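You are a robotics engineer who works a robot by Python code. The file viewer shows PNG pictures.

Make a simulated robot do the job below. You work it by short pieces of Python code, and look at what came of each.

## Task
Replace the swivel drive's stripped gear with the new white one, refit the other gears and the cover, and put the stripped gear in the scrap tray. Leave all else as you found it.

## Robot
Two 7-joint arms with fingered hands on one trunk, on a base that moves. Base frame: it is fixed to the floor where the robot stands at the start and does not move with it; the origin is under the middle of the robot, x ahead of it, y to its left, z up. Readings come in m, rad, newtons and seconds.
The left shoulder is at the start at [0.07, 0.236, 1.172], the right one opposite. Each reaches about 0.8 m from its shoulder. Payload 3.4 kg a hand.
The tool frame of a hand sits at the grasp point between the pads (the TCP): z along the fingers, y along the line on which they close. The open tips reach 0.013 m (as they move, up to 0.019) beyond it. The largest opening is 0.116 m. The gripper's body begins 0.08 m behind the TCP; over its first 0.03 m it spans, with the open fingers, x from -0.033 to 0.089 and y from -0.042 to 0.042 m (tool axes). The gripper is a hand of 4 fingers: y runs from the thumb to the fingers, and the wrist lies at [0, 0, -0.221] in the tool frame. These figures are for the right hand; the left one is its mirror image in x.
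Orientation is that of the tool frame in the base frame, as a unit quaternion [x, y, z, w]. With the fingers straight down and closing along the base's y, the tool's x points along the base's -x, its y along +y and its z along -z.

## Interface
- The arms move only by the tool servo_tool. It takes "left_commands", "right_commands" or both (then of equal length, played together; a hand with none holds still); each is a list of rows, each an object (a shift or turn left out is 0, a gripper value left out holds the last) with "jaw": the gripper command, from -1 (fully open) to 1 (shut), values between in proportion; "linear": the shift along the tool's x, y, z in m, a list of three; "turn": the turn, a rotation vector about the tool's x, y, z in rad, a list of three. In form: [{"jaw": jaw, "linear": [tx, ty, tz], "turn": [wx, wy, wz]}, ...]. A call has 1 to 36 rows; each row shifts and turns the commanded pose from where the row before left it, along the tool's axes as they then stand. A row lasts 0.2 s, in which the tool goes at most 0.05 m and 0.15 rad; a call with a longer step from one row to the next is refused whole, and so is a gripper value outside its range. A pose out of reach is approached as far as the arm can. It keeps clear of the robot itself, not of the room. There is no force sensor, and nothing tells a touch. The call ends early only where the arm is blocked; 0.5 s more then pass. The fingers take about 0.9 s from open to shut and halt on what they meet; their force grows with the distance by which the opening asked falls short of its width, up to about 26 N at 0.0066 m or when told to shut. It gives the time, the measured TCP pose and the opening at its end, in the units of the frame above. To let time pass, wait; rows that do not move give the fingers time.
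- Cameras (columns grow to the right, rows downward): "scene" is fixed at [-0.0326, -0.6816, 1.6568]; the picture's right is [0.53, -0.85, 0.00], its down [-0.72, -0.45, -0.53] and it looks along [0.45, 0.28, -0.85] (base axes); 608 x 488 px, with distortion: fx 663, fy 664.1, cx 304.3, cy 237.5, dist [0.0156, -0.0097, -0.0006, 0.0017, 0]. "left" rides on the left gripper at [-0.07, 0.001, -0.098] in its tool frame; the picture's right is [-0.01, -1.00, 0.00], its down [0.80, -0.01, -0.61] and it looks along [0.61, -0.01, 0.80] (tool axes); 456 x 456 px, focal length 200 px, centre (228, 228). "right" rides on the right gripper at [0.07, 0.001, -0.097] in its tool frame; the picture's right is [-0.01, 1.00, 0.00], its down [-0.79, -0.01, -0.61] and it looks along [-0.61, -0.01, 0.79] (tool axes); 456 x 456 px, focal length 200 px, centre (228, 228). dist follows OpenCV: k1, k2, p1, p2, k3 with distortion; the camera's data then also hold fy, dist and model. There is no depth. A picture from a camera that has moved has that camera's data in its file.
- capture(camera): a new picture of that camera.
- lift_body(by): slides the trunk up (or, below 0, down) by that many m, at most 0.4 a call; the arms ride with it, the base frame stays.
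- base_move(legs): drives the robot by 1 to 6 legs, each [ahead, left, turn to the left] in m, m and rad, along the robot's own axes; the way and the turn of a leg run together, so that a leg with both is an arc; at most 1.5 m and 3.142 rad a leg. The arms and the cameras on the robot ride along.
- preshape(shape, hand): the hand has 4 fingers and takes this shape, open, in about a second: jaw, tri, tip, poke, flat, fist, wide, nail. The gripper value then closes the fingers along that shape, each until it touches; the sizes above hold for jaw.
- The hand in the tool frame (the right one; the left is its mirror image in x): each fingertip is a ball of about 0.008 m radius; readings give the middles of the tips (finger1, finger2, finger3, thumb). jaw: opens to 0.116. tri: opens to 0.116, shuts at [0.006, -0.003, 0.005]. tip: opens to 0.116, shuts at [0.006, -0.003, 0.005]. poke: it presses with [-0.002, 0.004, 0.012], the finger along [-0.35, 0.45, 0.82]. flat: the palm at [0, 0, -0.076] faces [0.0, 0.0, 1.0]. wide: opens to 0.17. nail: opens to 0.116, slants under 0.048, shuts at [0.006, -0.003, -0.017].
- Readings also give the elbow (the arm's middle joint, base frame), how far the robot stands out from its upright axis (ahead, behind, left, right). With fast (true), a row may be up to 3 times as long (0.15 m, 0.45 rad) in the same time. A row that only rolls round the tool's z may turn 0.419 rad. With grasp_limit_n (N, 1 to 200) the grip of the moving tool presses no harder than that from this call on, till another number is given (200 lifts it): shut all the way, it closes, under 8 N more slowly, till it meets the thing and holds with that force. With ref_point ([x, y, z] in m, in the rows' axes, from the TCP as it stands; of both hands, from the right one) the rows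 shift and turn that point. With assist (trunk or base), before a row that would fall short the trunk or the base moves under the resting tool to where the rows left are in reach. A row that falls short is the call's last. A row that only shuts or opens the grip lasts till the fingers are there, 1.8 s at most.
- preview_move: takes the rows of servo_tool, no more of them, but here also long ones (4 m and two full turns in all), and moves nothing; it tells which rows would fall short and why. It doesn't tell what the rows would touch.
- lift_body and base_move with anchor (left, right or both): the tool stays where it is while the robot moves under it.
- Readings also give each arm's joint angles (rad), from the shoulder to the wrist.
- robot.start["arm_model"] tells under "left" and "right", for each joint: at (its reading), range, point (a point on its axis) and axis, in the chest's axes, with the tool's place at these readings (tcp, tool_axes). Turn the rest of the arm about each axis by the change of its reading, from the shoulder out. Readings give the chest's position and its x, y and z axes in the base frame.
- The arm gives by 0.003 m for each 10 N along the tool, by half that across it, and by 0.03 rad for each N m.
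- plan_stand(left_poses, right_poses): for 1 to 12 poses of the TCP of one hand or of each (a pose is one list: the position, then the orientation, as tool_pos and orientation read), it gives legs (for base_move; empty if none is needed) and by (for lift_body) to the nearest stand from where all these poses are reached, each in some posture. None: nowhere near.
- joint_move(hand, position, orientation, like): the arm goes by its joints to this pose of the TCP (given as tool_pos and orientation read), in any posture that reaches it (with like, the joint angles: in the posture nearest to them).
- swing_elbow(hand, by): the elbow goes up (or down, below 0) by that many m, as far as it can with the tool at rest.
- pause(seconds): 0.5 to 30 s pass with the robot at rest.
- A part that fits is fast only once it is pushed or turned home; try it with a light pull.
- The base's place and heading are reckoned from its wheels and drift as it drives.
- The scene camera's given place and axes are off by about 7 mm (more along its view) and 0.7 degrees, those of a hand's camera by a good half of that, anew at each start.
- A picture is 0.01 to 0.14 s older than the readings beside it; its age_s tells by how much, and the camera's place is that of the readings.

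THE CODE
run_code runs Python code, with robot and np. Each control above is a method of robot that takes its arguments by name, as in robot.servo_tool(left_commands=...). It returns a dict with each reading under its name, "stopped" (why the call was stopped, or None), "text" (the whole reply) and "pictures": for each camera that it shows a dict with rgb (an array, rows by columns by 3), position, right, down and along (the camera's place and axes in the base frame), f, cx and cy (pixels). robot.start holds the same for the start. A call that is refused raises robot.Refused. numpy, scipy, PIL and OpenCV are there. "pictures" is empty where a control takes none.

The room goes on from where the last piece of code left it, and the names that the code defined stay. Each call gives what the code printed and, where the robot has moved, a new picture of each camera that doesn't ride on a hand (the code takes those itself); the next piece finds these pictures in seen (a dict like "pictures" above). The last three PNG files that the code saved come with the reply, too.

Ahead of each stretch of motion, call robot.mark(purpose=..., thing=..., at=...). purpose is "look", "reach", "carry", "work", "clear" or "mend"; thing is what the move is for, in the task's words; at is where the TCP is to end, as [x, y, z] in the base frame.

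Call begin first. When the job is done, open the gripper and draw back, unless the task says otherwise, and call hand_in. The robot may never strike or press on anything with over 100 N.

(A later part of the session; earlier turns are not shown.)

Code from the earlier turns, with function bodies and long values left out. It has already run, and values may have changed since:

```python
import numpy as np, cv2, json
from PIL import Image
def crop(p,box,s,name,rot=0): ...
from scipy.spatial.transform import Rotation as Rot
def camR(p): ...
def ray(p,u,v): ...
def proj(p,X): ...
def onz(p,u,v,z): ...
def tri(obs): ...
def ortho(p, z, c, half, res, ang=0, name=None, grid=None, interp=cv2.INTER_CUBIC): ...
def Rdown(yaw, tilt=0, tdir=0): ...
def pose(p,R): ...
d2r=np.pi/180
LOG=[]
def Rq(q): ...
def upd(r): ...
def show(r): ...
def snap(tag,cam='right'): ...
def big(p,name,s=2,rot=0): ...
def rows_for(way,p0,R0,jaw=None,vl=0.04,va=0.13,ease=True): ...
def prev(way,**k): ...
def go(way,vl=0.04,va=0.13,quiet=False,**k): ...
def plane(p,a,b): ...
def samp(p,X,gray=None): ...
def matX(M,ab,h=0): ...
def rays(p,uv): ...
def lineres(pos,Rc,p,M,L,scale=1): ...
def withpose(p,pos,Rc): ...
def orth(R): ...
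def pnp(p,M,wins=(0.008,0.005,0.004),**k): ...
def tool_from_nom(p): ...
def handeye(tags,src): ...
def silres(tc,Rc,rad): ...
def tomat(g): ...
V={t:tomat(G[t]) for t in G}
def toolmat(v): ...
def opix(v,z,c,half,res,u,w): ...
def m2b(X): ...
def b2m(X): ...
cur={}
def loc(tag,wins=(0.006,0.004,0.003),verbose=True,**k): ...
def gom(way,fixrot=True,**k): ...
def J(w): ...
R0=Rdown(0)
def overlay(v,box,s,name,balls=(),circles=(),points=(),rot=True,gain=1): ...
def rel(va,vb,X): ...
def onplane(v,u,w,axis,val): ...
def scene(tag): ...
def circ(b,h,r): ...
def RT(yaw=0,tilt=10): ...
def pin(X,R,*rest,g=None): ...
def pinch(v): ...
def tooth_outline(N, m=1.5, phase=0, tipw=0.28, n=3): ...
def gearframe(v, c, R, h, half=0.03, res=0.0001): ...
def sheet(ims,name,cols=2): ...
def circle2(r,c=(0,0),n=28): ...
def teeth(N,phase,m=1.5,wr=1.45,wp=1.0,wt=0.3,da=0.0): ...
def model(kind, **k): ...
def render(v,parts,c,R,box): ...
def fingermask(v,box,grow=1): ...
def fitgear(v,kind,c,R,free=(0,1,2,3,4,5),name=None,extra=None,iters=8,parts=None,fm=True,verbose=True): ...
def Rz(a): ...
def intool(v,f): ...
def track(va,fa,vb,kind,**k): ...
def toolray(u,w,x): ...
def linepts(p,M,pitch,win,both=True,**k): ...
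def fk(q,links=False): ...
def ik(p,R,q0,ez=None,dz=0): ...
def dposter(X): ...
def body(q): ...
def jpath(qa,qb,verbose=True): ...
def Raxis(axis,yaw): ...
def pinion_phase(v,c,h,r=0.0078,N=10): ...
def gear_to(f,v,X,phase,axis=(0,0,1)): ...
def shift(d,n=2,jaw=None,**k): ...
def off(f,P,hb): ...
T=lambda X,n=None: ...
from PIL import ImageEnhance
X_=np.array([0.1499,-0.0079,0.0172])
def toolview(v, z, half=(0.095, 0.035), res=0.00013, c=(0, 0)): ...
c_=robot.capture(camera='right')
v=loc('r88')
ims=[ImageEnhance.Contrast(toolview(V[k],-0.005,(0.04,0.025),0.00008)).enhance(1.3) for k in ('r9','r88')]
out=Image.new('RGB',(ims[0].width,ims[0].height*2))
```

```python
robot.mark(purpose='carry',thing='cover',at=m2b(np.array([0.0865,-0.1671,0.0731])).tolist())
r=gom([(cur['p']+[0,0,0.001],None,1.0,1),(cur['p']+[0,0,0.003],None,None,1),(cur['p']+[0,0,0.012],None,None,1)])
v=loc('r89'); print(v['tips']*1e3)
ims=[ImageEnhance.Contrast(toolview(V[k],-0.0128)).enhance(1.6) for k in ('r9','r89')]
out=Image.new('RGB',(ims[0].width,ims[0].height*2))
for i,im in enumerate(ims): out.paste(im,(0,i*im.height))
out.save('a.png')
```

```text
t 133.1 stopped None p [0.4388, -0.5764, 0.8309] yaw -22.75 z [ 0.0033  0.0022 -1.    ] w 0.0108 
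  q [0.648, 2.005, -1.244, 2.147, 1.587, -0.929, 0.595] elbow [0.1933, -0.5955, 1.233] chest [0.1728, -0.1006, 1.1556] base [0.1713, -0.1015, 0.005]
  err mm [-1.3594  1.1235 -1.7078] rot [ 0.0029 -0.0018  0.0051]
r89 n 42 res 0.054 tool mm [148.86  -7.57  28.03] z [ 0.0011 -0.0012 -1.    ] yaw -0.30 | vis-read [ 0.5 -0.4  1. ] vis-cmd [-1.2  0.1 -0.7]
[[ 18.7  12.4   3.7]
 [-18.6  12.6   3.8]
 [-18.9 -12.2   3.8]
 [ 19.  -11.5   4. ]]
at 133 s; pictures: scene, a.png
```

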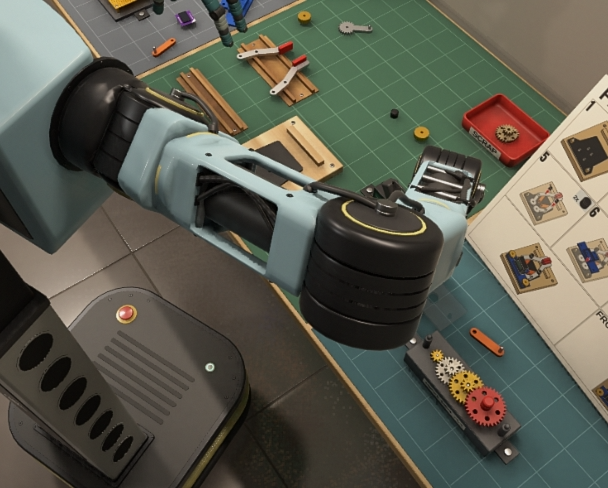

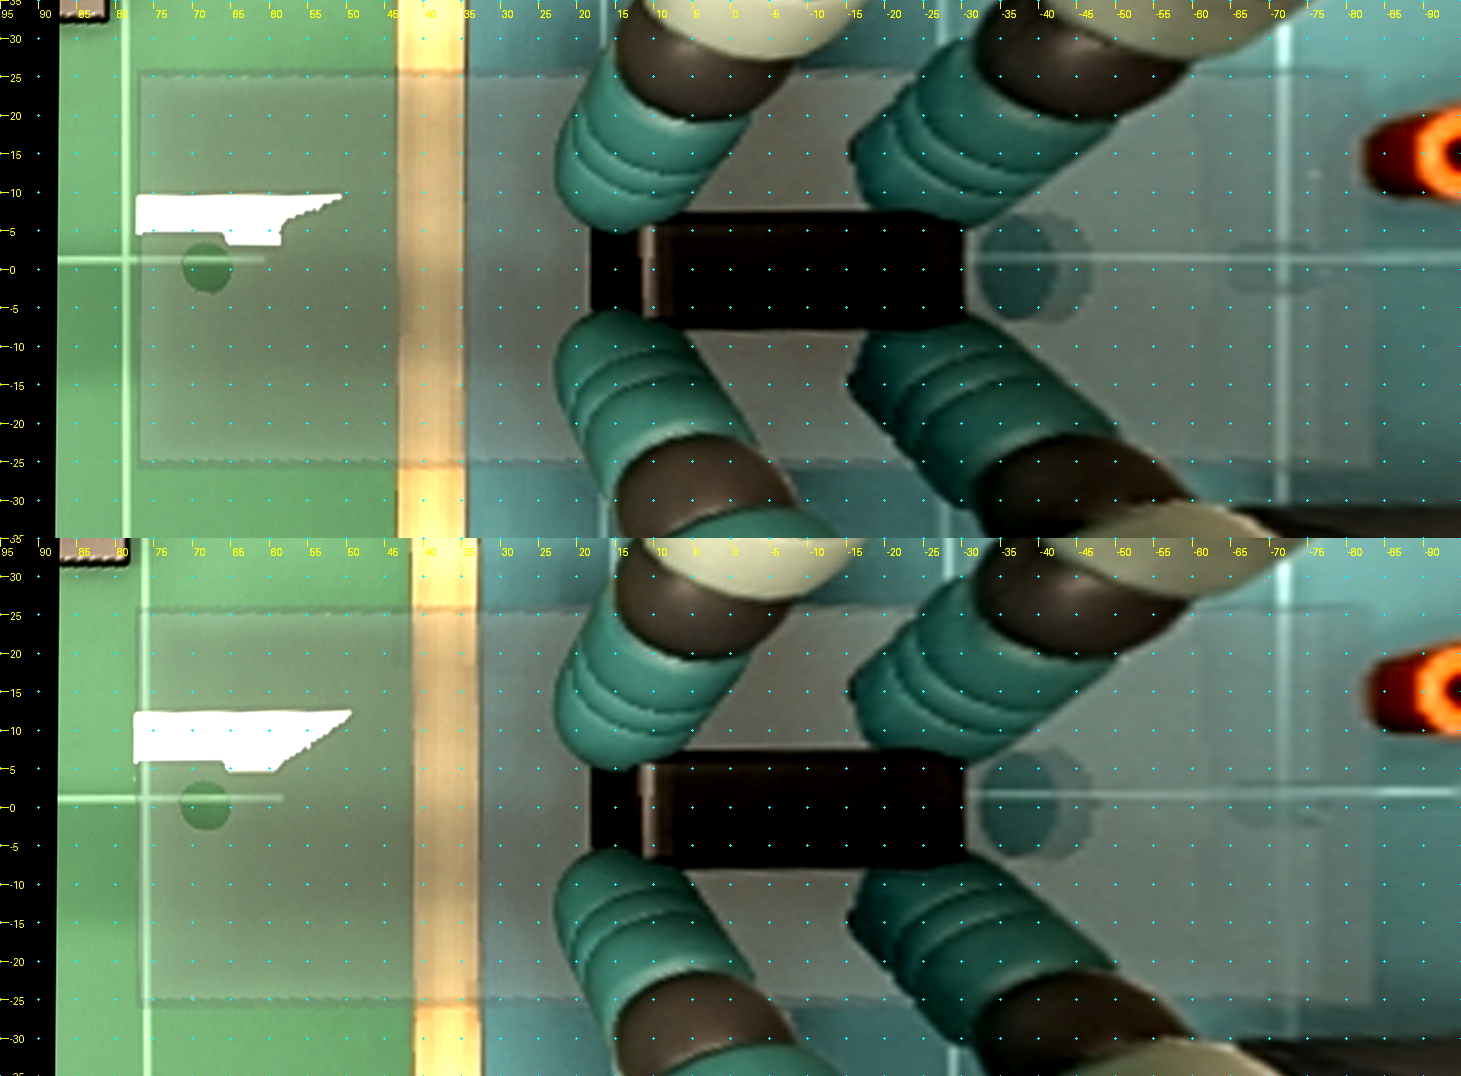

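```python
R7=V['r7']['mR']; P7=V['r7']['mp'].copy(); print(R7[:,2],P7)
cp=np.array([-0.0010,0.0008,0])
r=gom([((0.148,-0.011,0.060),None,None,1),((0.138,-0.035,0.091),R7,None,1),((0.121,-0.070,0.101),None,None,1),((0.106,-0.105,0.103),None,None,1),((0.094,-0.140,0.102),None,None,1),(P7+cp+[0.001,0.004,0.025],None,None,1),(P7+cp+[0,0,0.020],None,None,1),(P7+cp+[0,0,0.016],None,None,1)])
v=loc('r90'); print('to go',(P7-v['mp'])*1e3, Rot.from_matrix(R7@v['mR'].T).as_rotvec()/d2r)
ims=[ImageEnhance.Contrast(toolview(V[k],-0.0128)).enhance(1.6) for k in ('r89','r90')]
out=Image.new('RGB',(ims[0].width,ims[0].height*2))
for i,im in enumerate(ims): out.paste(im,(0,i*im.height))
out.save('a.png')
```

```text
[ 0.0035  0.0046 -1.    ] [ 0.0865 -0.1671  0.0731]
t 135.5 stopped None p [0.3201, -0.7019, 0.893] yaw -22.68 z [ 0.0039  0.005  -1.    ] w 0.011 
  q [0.864, 2.37, -1.51, 1.934, 1.932, -0.991, -0.136] elbow [0.1029, -0.543, 1.2726] chest [0.1728, -0.1014, 1.1581] base [0.1713, -0.1015, 0.005]
  err mm [-0.5474 -2.1682 -0.6399] rot [0.0012 0.0021 0.0032]
r90 n 63 res 0.047 tool mm [  87.17 -168.52   89.74] z [-0.001   0.0056 -1.    ] yaw -0.18 | vis-read [0.2 0.1 0.6] vis-cmd [ 0.5 -2.1 -0. ]
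to go [ -0.6808   1.4017 -16.6792] [-0.0571 -0.2585  0.0548]
at 136 s; pictures: scene, a.png
```

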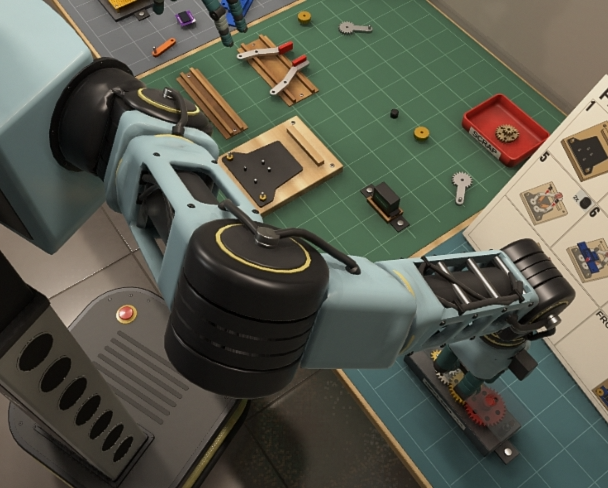

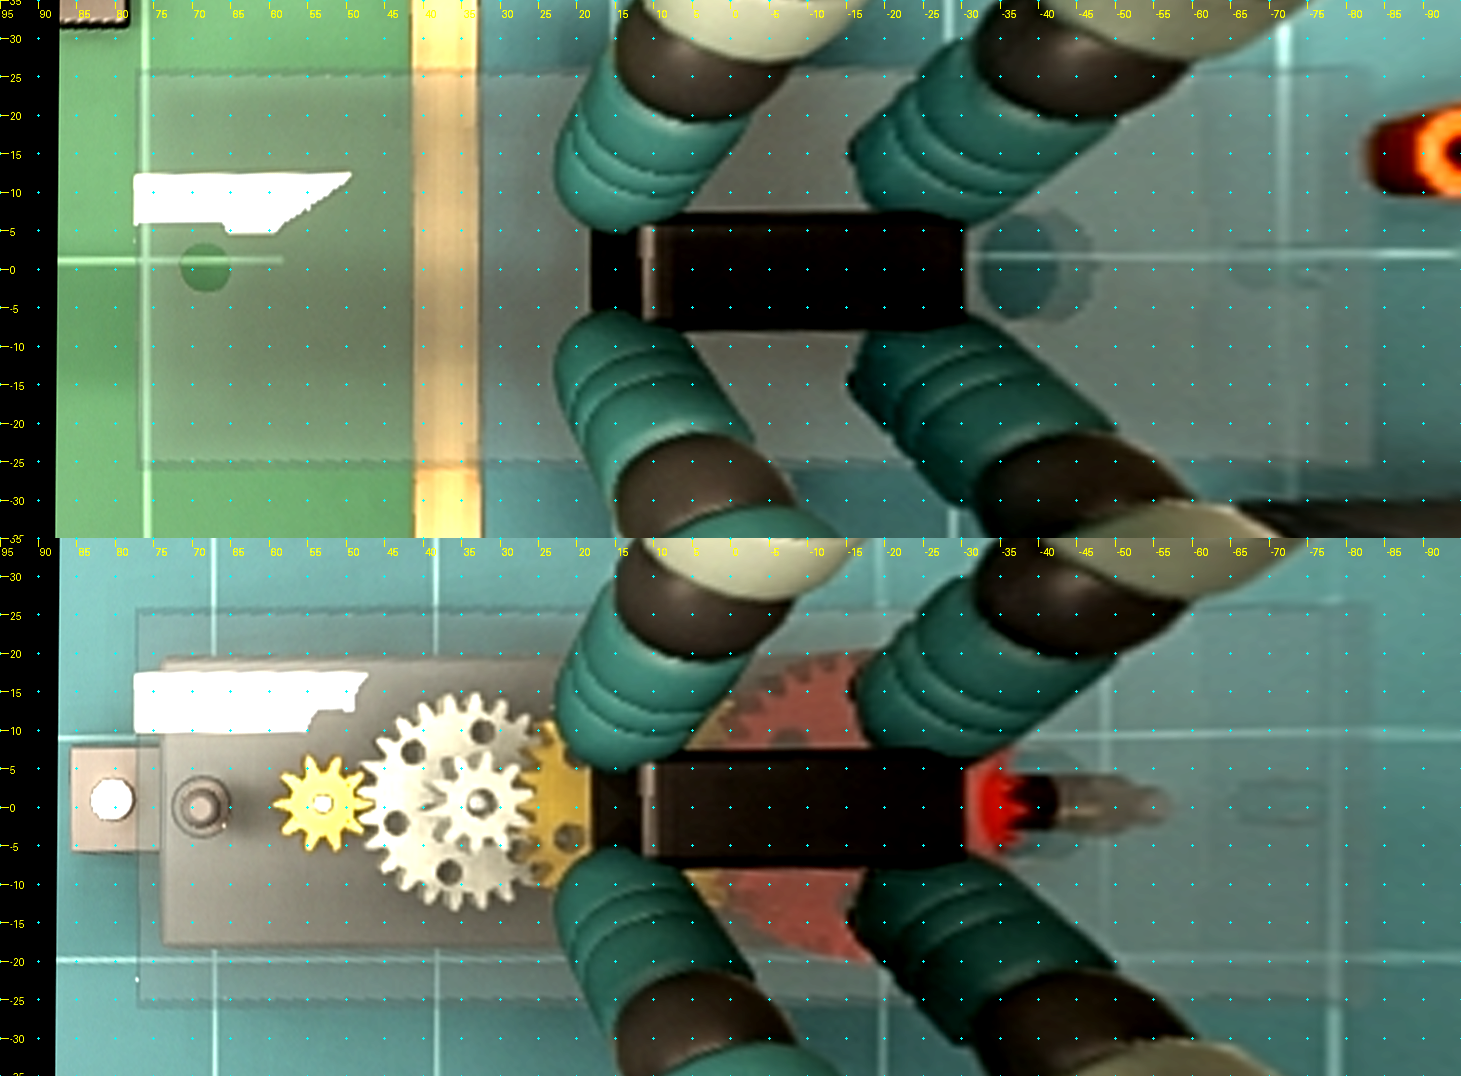

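```python
PT=P7+np.array([-0.00015,-0.0002,0])
r=gom([(PT+[0,-0.0003,0.0115],None,None,2)])
v=loc('r91'); print('to go',(PT-v['mp'])*1e3, Rot.from_matrix(R7@v['mR'].T).as_rotvec()/d2r)
ImageEnhance.Contrast(toolview(v,-0.0128)).enhance(1.6).save('a.png')
```

```text
t 136.3 stopped None p [0.3213, -0.6997, 0.8877] yaw -22.75 z [ 0.0006  0.0028 -1.    ] w 0.011 
  q [0.86, 2.365, -1.52, 1.944, 1.92, -0.976, -0.122] elbow [0.1083, -0.5449, 1.2723] chest [0.1727, -0.1013, 1.1581] base [0.1713, -0.1015, 0.005]
  err mm [ 1.0731 -1.1199 -0.7606] rot [-0.001   0.0054  0.002 ]
r91 n 62 res 0.052 tool mm [  86.19 -166.2    84.79] z [-0.002   0.0019 -1.    ] yaw -0.24 | vis-read [-1.  -0.1  1. ] vis-cmd [ 0.4 -0.7  0.2]
to go [  0.1421  -1.1227 -11.7321] [ 0.1573 -0.3145  0.1156]
at 136 s; pictures: scene, a.png
```

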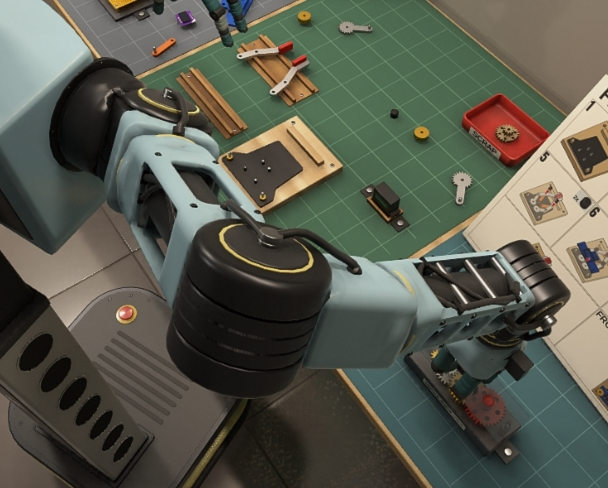

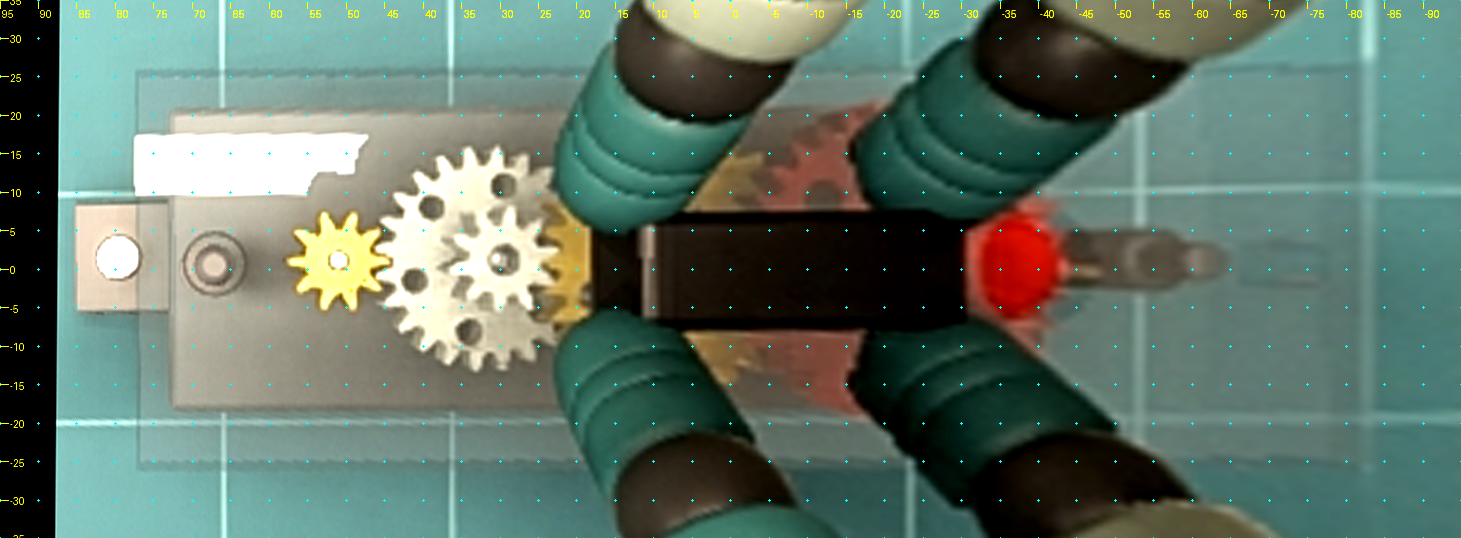

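```python
r=shift([0.0001,-0.0005,-0.0052],2)
v=loc('r92'); print('to go',(PT-v['mp'])*1e3, Rot.from_matrix(R7@v['mR'].T).as_rotvec()/d2r)
ImageEnhance.Contrast(toolview(v,-0.0128)).enhance(1.6).save('a.png')
```

```text
t 137.2 stopped None p [0.32, -0.6993, 0.883] yaw -22.75 z [ 0.0022  0.0039 -1.    ] w 0.011 
  q [0.86, 2.356, -1.532, 1.941, 1.915, -0.962, -0.12] elbow [0.108, -0.5486, 1.2692] chest [0.1727, -0.1013, 1.1581] base [0.1713, -0.1015, 0.005]
  err mm [-0.1271 -0.2199 -0.2606] rot [0.0001 0.0038 0.002 ]
r92 n 58 res 0.075 tool mm [  85.23 -166.1    79.43] z [ 0.0006  0.0021 -1.    ] yaw -0.22 | vis-read [-0.7  0.2  0.3] vis-cmd [-0.7 -0.1  0.1]
to go [ 1.103  -1.225  -6.3703] [ 0.1429 -0.1684  0.0925]
at 137 s; pictures: scene, a.png
```

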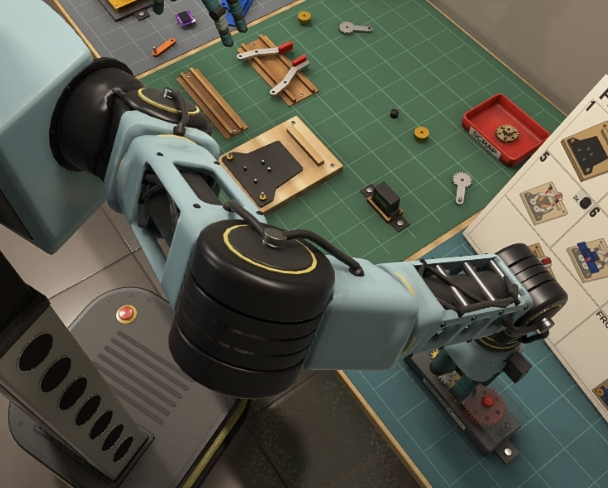

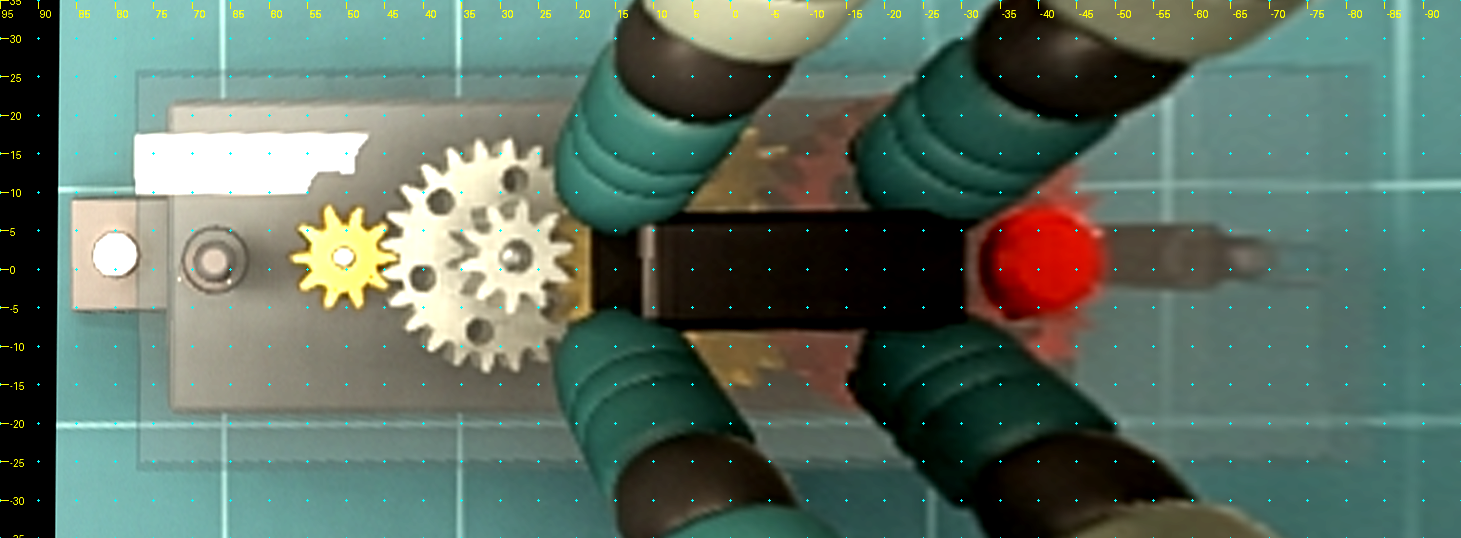

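```python
r=shift([0.0007,-0.0008,-0.0008],1)
v=loc('r93'); print('to go',(PT-v['mp'])*1e3, Rot.from_matrix(R7@v['mR'].T).as_rotvec()/d2r)
ImageEnhance.Contrast(toolview(v,-0.0128)).enhance(1.6).save('a.png')
```

```text
t 137.8 stopped None p [0.3213, -0.7002, 0.8821] yaw -22.75 z [ 0.0022  0.0039 -1.    ] w 0.011 
  q [0.86, 2.351, -1.532, 1.936, 1.915, -0.962, -0.12] elbow [0.1074, -0.5486, 1.2701] chest [0.1728, -0.1013, 1.1581] base [0.1713, -0.1015, 0.005]
  err mm [ 0.8341 -0.1123 -0.3606] rot [0.0001 0.0038 0.002 ]
r93 n 56 res 0.054 tool mm [  86.61 -166.6    78.48] z [-0.0004  0.0035 -1.    ] yaw -0.21 | vis-read [-0.8 -0.   0.3] vis-cmd [-0.   0.2 -0.1]
to go [-0.2734 -0.7241 -5.4199] [ 0.066  -0.2247  0.0859]
at 138 s; pictures: scene, a.png
```

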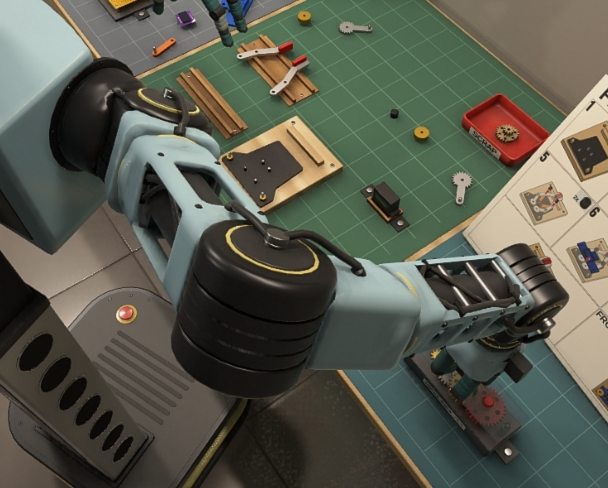

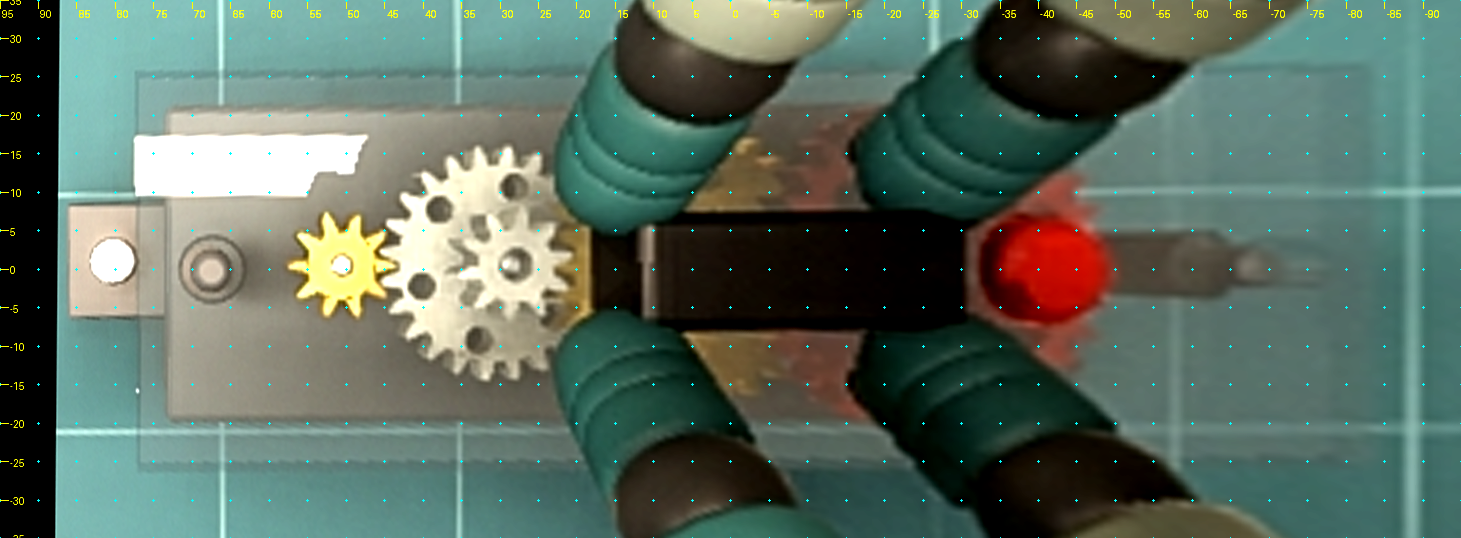

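```python
p_=cur['p'].copy()
r=gom([(p_+[0,-0.0005,-0.0015],None,None,1),(p_+[0,-0.0006,-0.0055],None,None,2)])
v=loc('r94'); print('to go',(PT-v['mp'])*1e3, Rot.from_matrix(R7@v['mR'].T).as_rotvec()/d2r); print(v['tips']*1e3)
ims=[ImageEnhance.Contrast(toolview(V[k],-0.0128)).enhance(1.6) for k in ('r7','r94')]
out=Image.new('RGB',(ims[0].width,ims[0].height*2))
for i,im in enumerate(ims): out.paste(im,(0,i*im.height))
out.save('a.png')
```

```text
t 138.7 stopped None p [0.3212, -0.7012, 0.8766] yaw -22.84 z [ 0.0022  0.0039 -1.    ] w 0.011 
  q [0.86, 2.337, -1.546, 1.927, 1.911, -0.948, -0.12] elbow [0.1125, -0.5532, 1.2683] chest [0.1727, -0.1012, 1.1581] base [0.1713, -0.1015, 0.005]
  err mm [ 0.9646 -0.5584 -0.3606] rot [0.0001 0.0038 0.0004]
r94 n 59 res 0.055 tool mm [  86.54 -167.6    73.2 ] z [-0.0001  0.0029 -1.    ] yaw -0.27 | vis-read [-1.2 -0.   0.5] vis-cmd [-0.1 -0.2  0.1]
to go [-0.2046  0.2777 -0.1447] [ 0.0999 -0.209   0.1437]
[[ 18.7  12.4   3.7]
 [-18.6  12.6   3.8]
 [-18.9 -12.2   3.8]
 [ 19.  -11.5   4. ]]
at 139 s; pictures: scene, a.png
```

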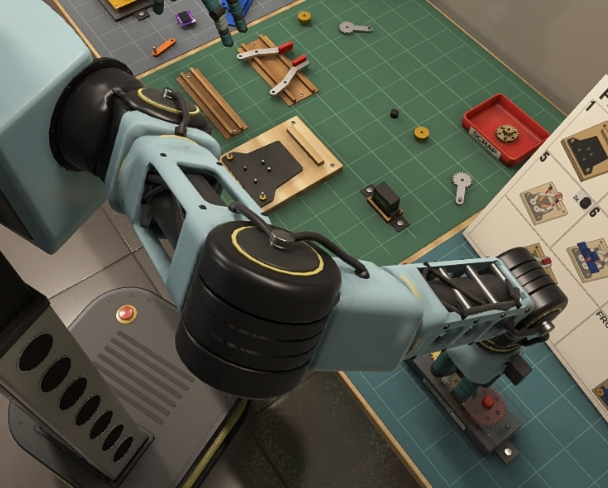

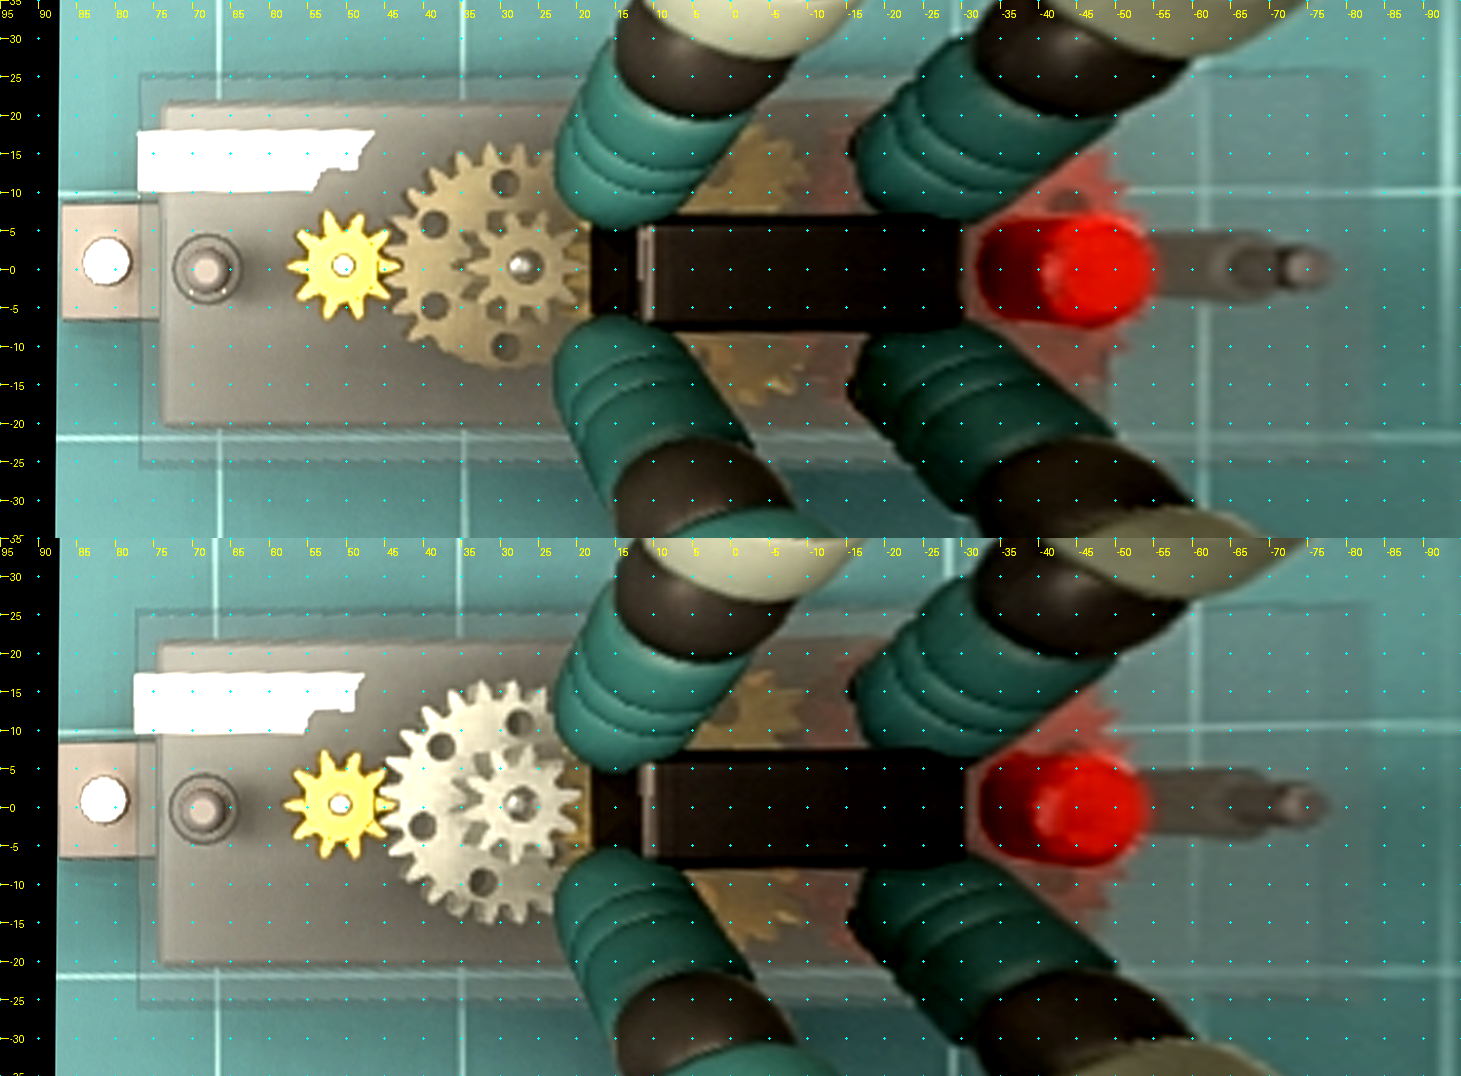

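```python
robot.mark(purpose='work',thing='cover',at=m2b(PT).tolist())
r=shift([0,0,-0.003],2)
v=loc('r95'); print('to go',(PT-v['mp'])*1e3); print(v['tips']*1e3)
def matview(v,z): return ImageEnhance.Contrast(ortho(v,z,(0.0864,-0.168),(0.095,0.035),0.00013,grid=0.005)).enhance(1.6)
ims=[matview(V[k],0.0603) for k in ('r7','r95')]
out=Image.new('RGB',(ims[0].width,ims[0].height*2))
for i,im in enumerate(ims): out.paste(im,(0,i*im.height))
out.save('a.png')
```

```text
t 139.5 stopped None p [0.3196, -0.7004, 0.8757] yaw -22.84 z [ 0.0028 -0.0006 -1.    ] w 0.011 
  q [0.859, 2.334, -1.55, 1.925, 1.906, -0.942, -0.117] elbow [0.1131, -0.5518, 1.2657] chest [0.1724, -0.0999, 1.1572] base [0.1713, -0.1015, 0.005]
  err mm [-0.6354  0.2416  1.7394] rot [-0.0043  0.0032  0.0004]
r95 n 59 res 0.050 tool mm [  86.33 -167.32   72.28] z [ 0.0006  0.0004 -1.    ] yaw -0.29 | vis-read [0.4 0.1 0.5] vis-cmd [-0.3  0.1  2.2]
to go [ 0.0033 -0.002   0.7807]
[[ 18.7  12.4   3.7]
 [-18.6  12.6   3.8]
 [-18.9 -12.2   3.8]
 [ 19.  -11.5   4. ]]
at 139 s; pictures: scene, a.png
```

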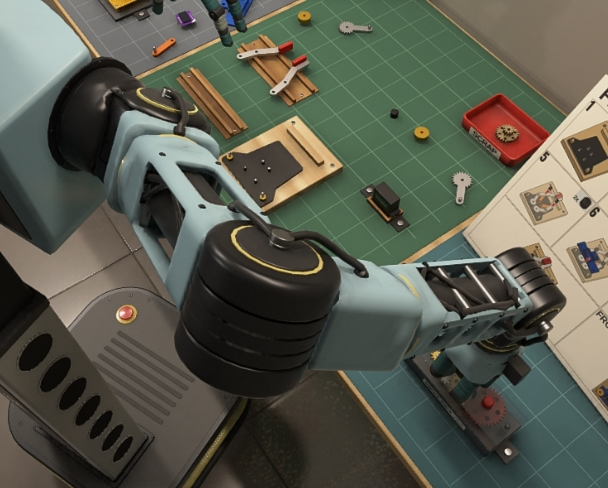

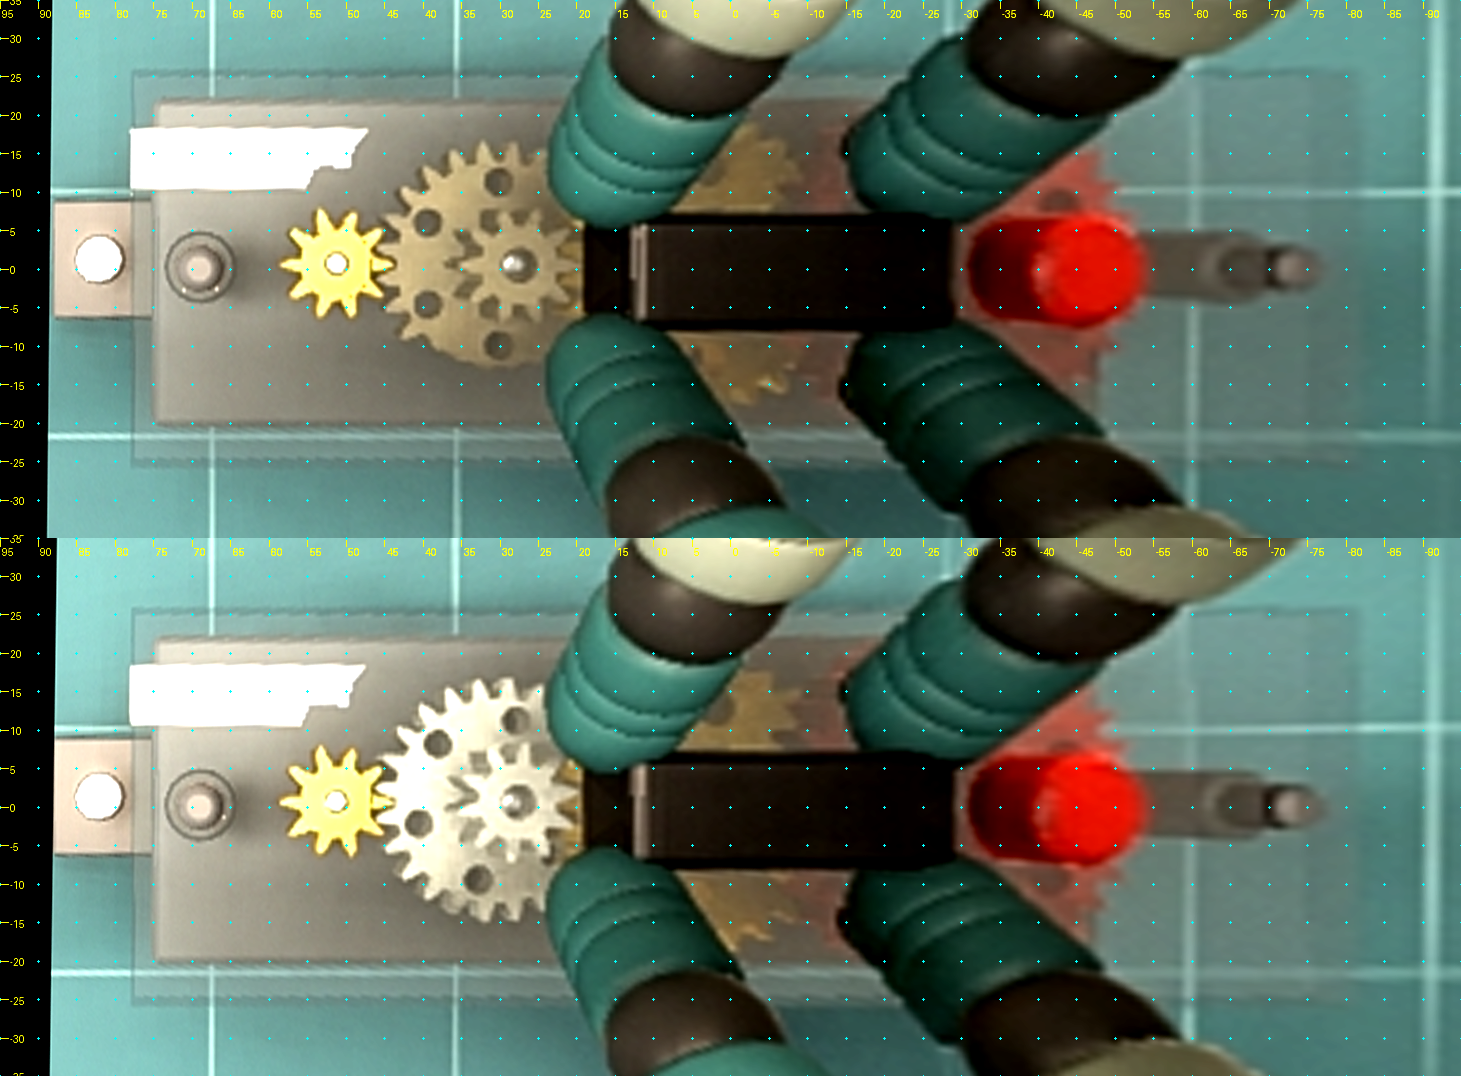

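```python
p_=cur['p'].copy(); END=np.array([0.075,-0.105,0.200])
robot.mark(purpose='clear',thing='cover',at=m2b(END).tolist())
r=gom([(p_+[0,0,0.0025],None,J(0.04),1),(p_+[0,0,0.0035],None,None,2),(p_+[0,0,0.022],None,None,1)],grasp_limit_n=200)
v=loc('r96')
ims=[matview(V[k],0.0603) for k in ('r5','r96')]
out=Image.new('RGB',(ims[0].width,ims[0].height*2))
for i,im in enumerate(ims): out.paste(im,(0,i*im.height))
out.save('a.png')
```

```text
t 140.8 stopped None p [0.3203, -0.699, 0.8942] yaw -22.75 z [ 0.0022  0.0039 -1.    ] w 0.0405 
  q [0.88, 2.375, -1.508, 1.941, 1.92, -1.007, -0.126] elbow [0.1042, -0.5458, 1.2691] chest [0.171, -0.101, 1.155] base [0.1713, -0.1015, 0.005]
  err mm [ 0.0646  1.6416 -1.7606] rot [0.0001 0.0038 0.002 ]
r96 n 76 res 0.060 tool mm [  86.45 -166.94   91.05] z [-0.0014  0.0016 -1.    ] yaw -0.20 | vis-read [ 0.4 -1.1  0.7] vis-cmd [-0.2  0.5 -1. ]
at 141 s; pictures: scene, a.png
```

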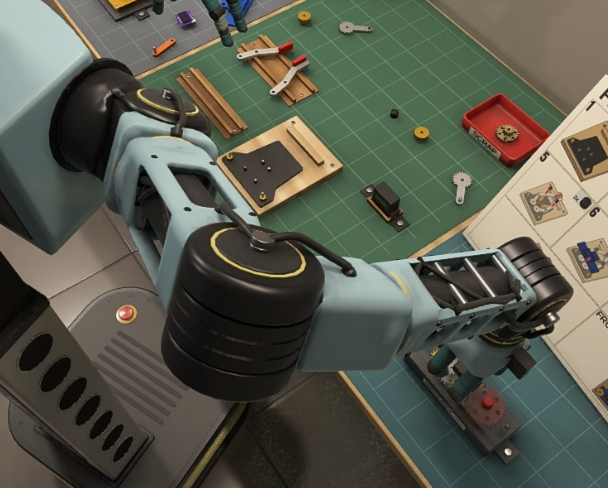

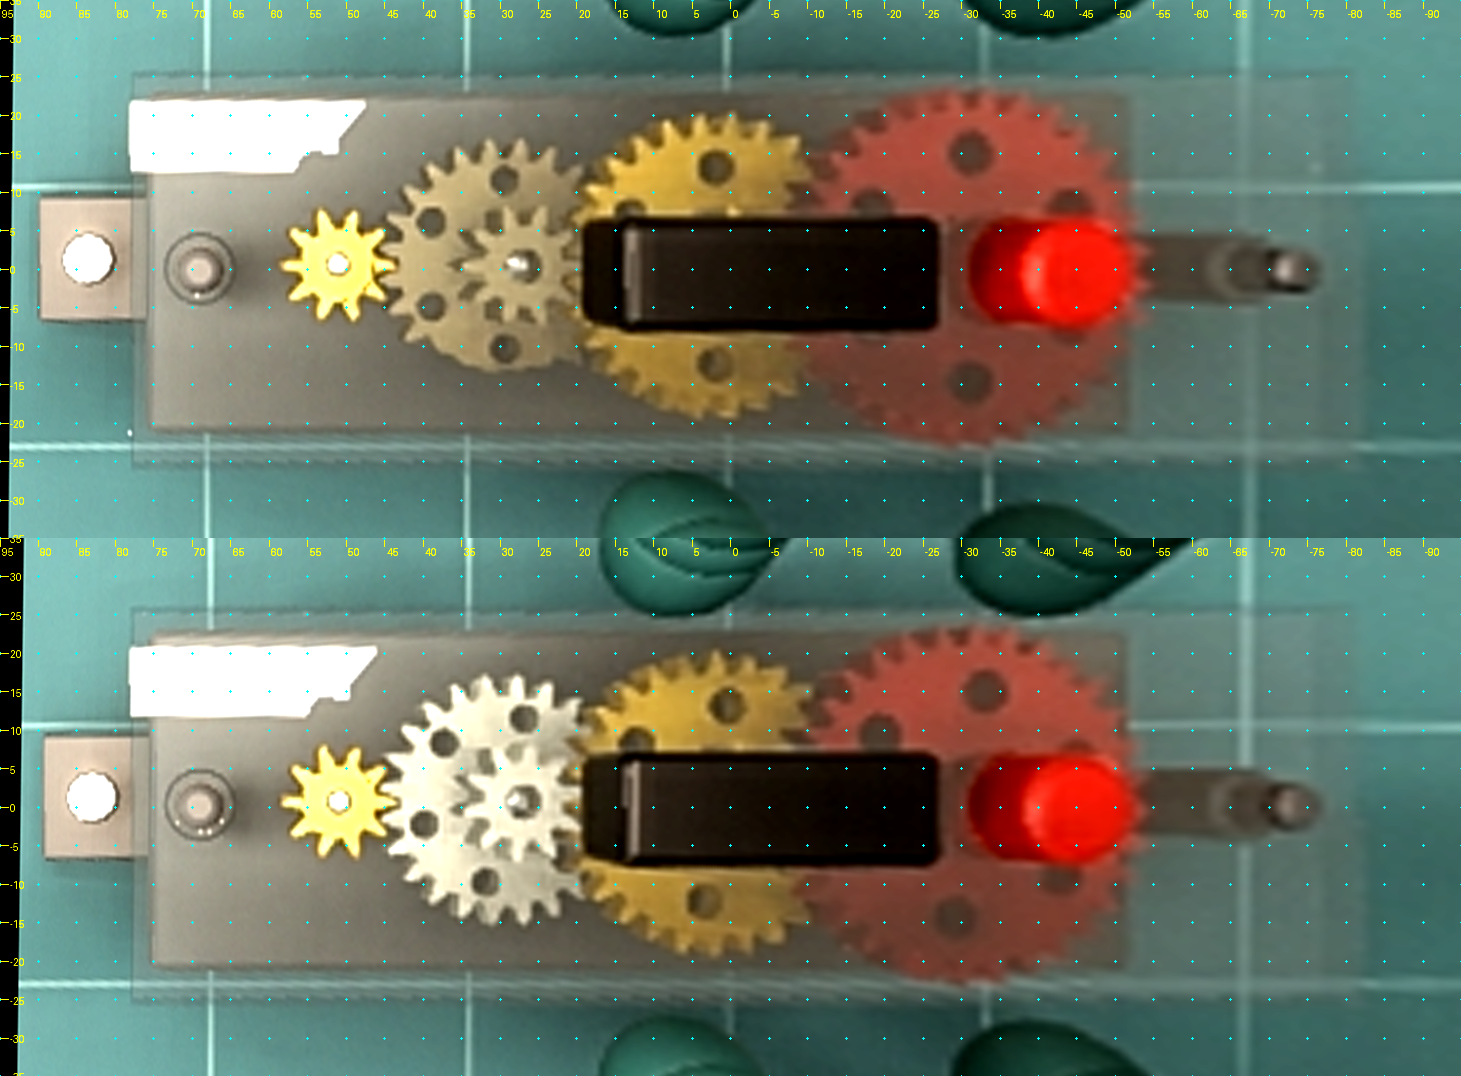

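```python
for e_ in [(0.075,-0.105,0.200),(0.12,-0.08,0.19),(0.11,-0.12,0.19)]:
    try: print(e_); prev([(m2b(np.array(e_)),None)])
    except Exception as ex: print(ex)
```

```text
(0.075, -0.105, 0.2)
4 every row is in reach
right fingertips at the last pose, as now bent (base frame): [[0.367, -0.632, 0.998], [0.352, -0.667, 0.998], [0.3, -0.646, 0.998], [0.315, -0.611, 0.998]]
(0.12, -0.08, 0.19)
4 every row is in reach
right fingertips at the last pose, as now bent (base frame): [[0.418, -0.627, 0.988], [0.403, -0.662, 0.988], [0.351, -0.64, 0.988], [0.366, -0.605, 0.988]]
(0.11, -0.12, 0.19)
3 every row is in reach
right fingertips at the last pose, as now bent (base frame): [[0.394, -0.66, 0.988], [0.379, -0.695, 0.988], [0.327, -0.673, 0.988], [0.342, -0.638, 0.988]]
at 141 s; pictures: scene
```

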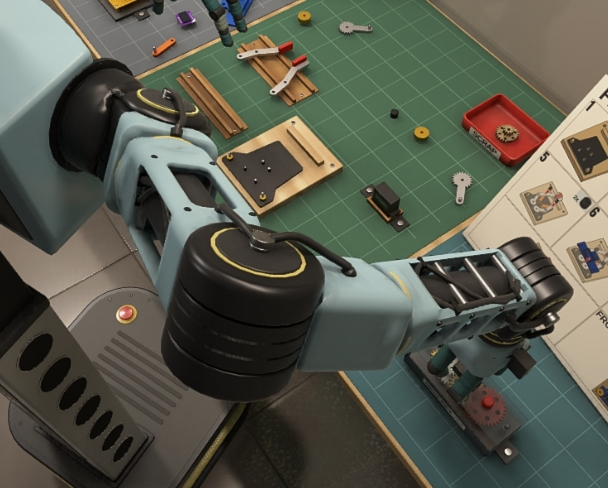

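```python
r=gom([((0.085,-0.160,0.125),None,-1.0,1),(END,None,None,3)])
v=loc('r97'); big(v,'c.png',2,180)
s_=scene('s21')
out=Image.new('RGB',(1216,488)); out.paste(Image.fromarray(V['s0']['rgb']),(0,0)); out.paste(Image.fromarray(s_['rgb']),(608,0)); out.resize((1824,732),Image.BICUBIC).save('a.png')
out=Image.new('RGB',(1200,1200))
for i,q_ in enumerate((V['s0'],s_)):
    out.paste(Image.fromarray(q_['rgb']).crop((390,310,540,480)).resize((600,680),Image.BICUBIC),(600*i,0))
    out.paste(Image.fromarray(q_['rgb']).crop((410,80,560,210)).resize((600,520),Image.BICUBIC),(600*i,680))
out.save('b.png')
```

```text
t 142.2 stopped None p [0.334, -0.6414, 1.0034] yaw -22.75 z [ 0.0006  0.0028 -1.    ] w 0.1157 
  q [1.021, 2.567, -1.199, 2.154, 1.984, -1.361, 0.023] elbow [0.0623, -0.5052, 1.2771] chest [0.1714, -0.0994, 1.1549] base [0.1713, -0.1015, 0.005]
  err mm [ 0.5337 -2.3394 -1.5146] rot [-0.001   0.0054  0.002 ]
r97 n 135 res 0.042 tool mm [  75.6  -107.36  199.58] z [ 0.0018 -0.0002 -1.    ] yaw -0.19 | vis-read [-1.   0.1  0.1] vis-cmd [ 0.4 -1.9 -1.4]
at 142 s; pictures: scene, c.png, a.png, b.png
```

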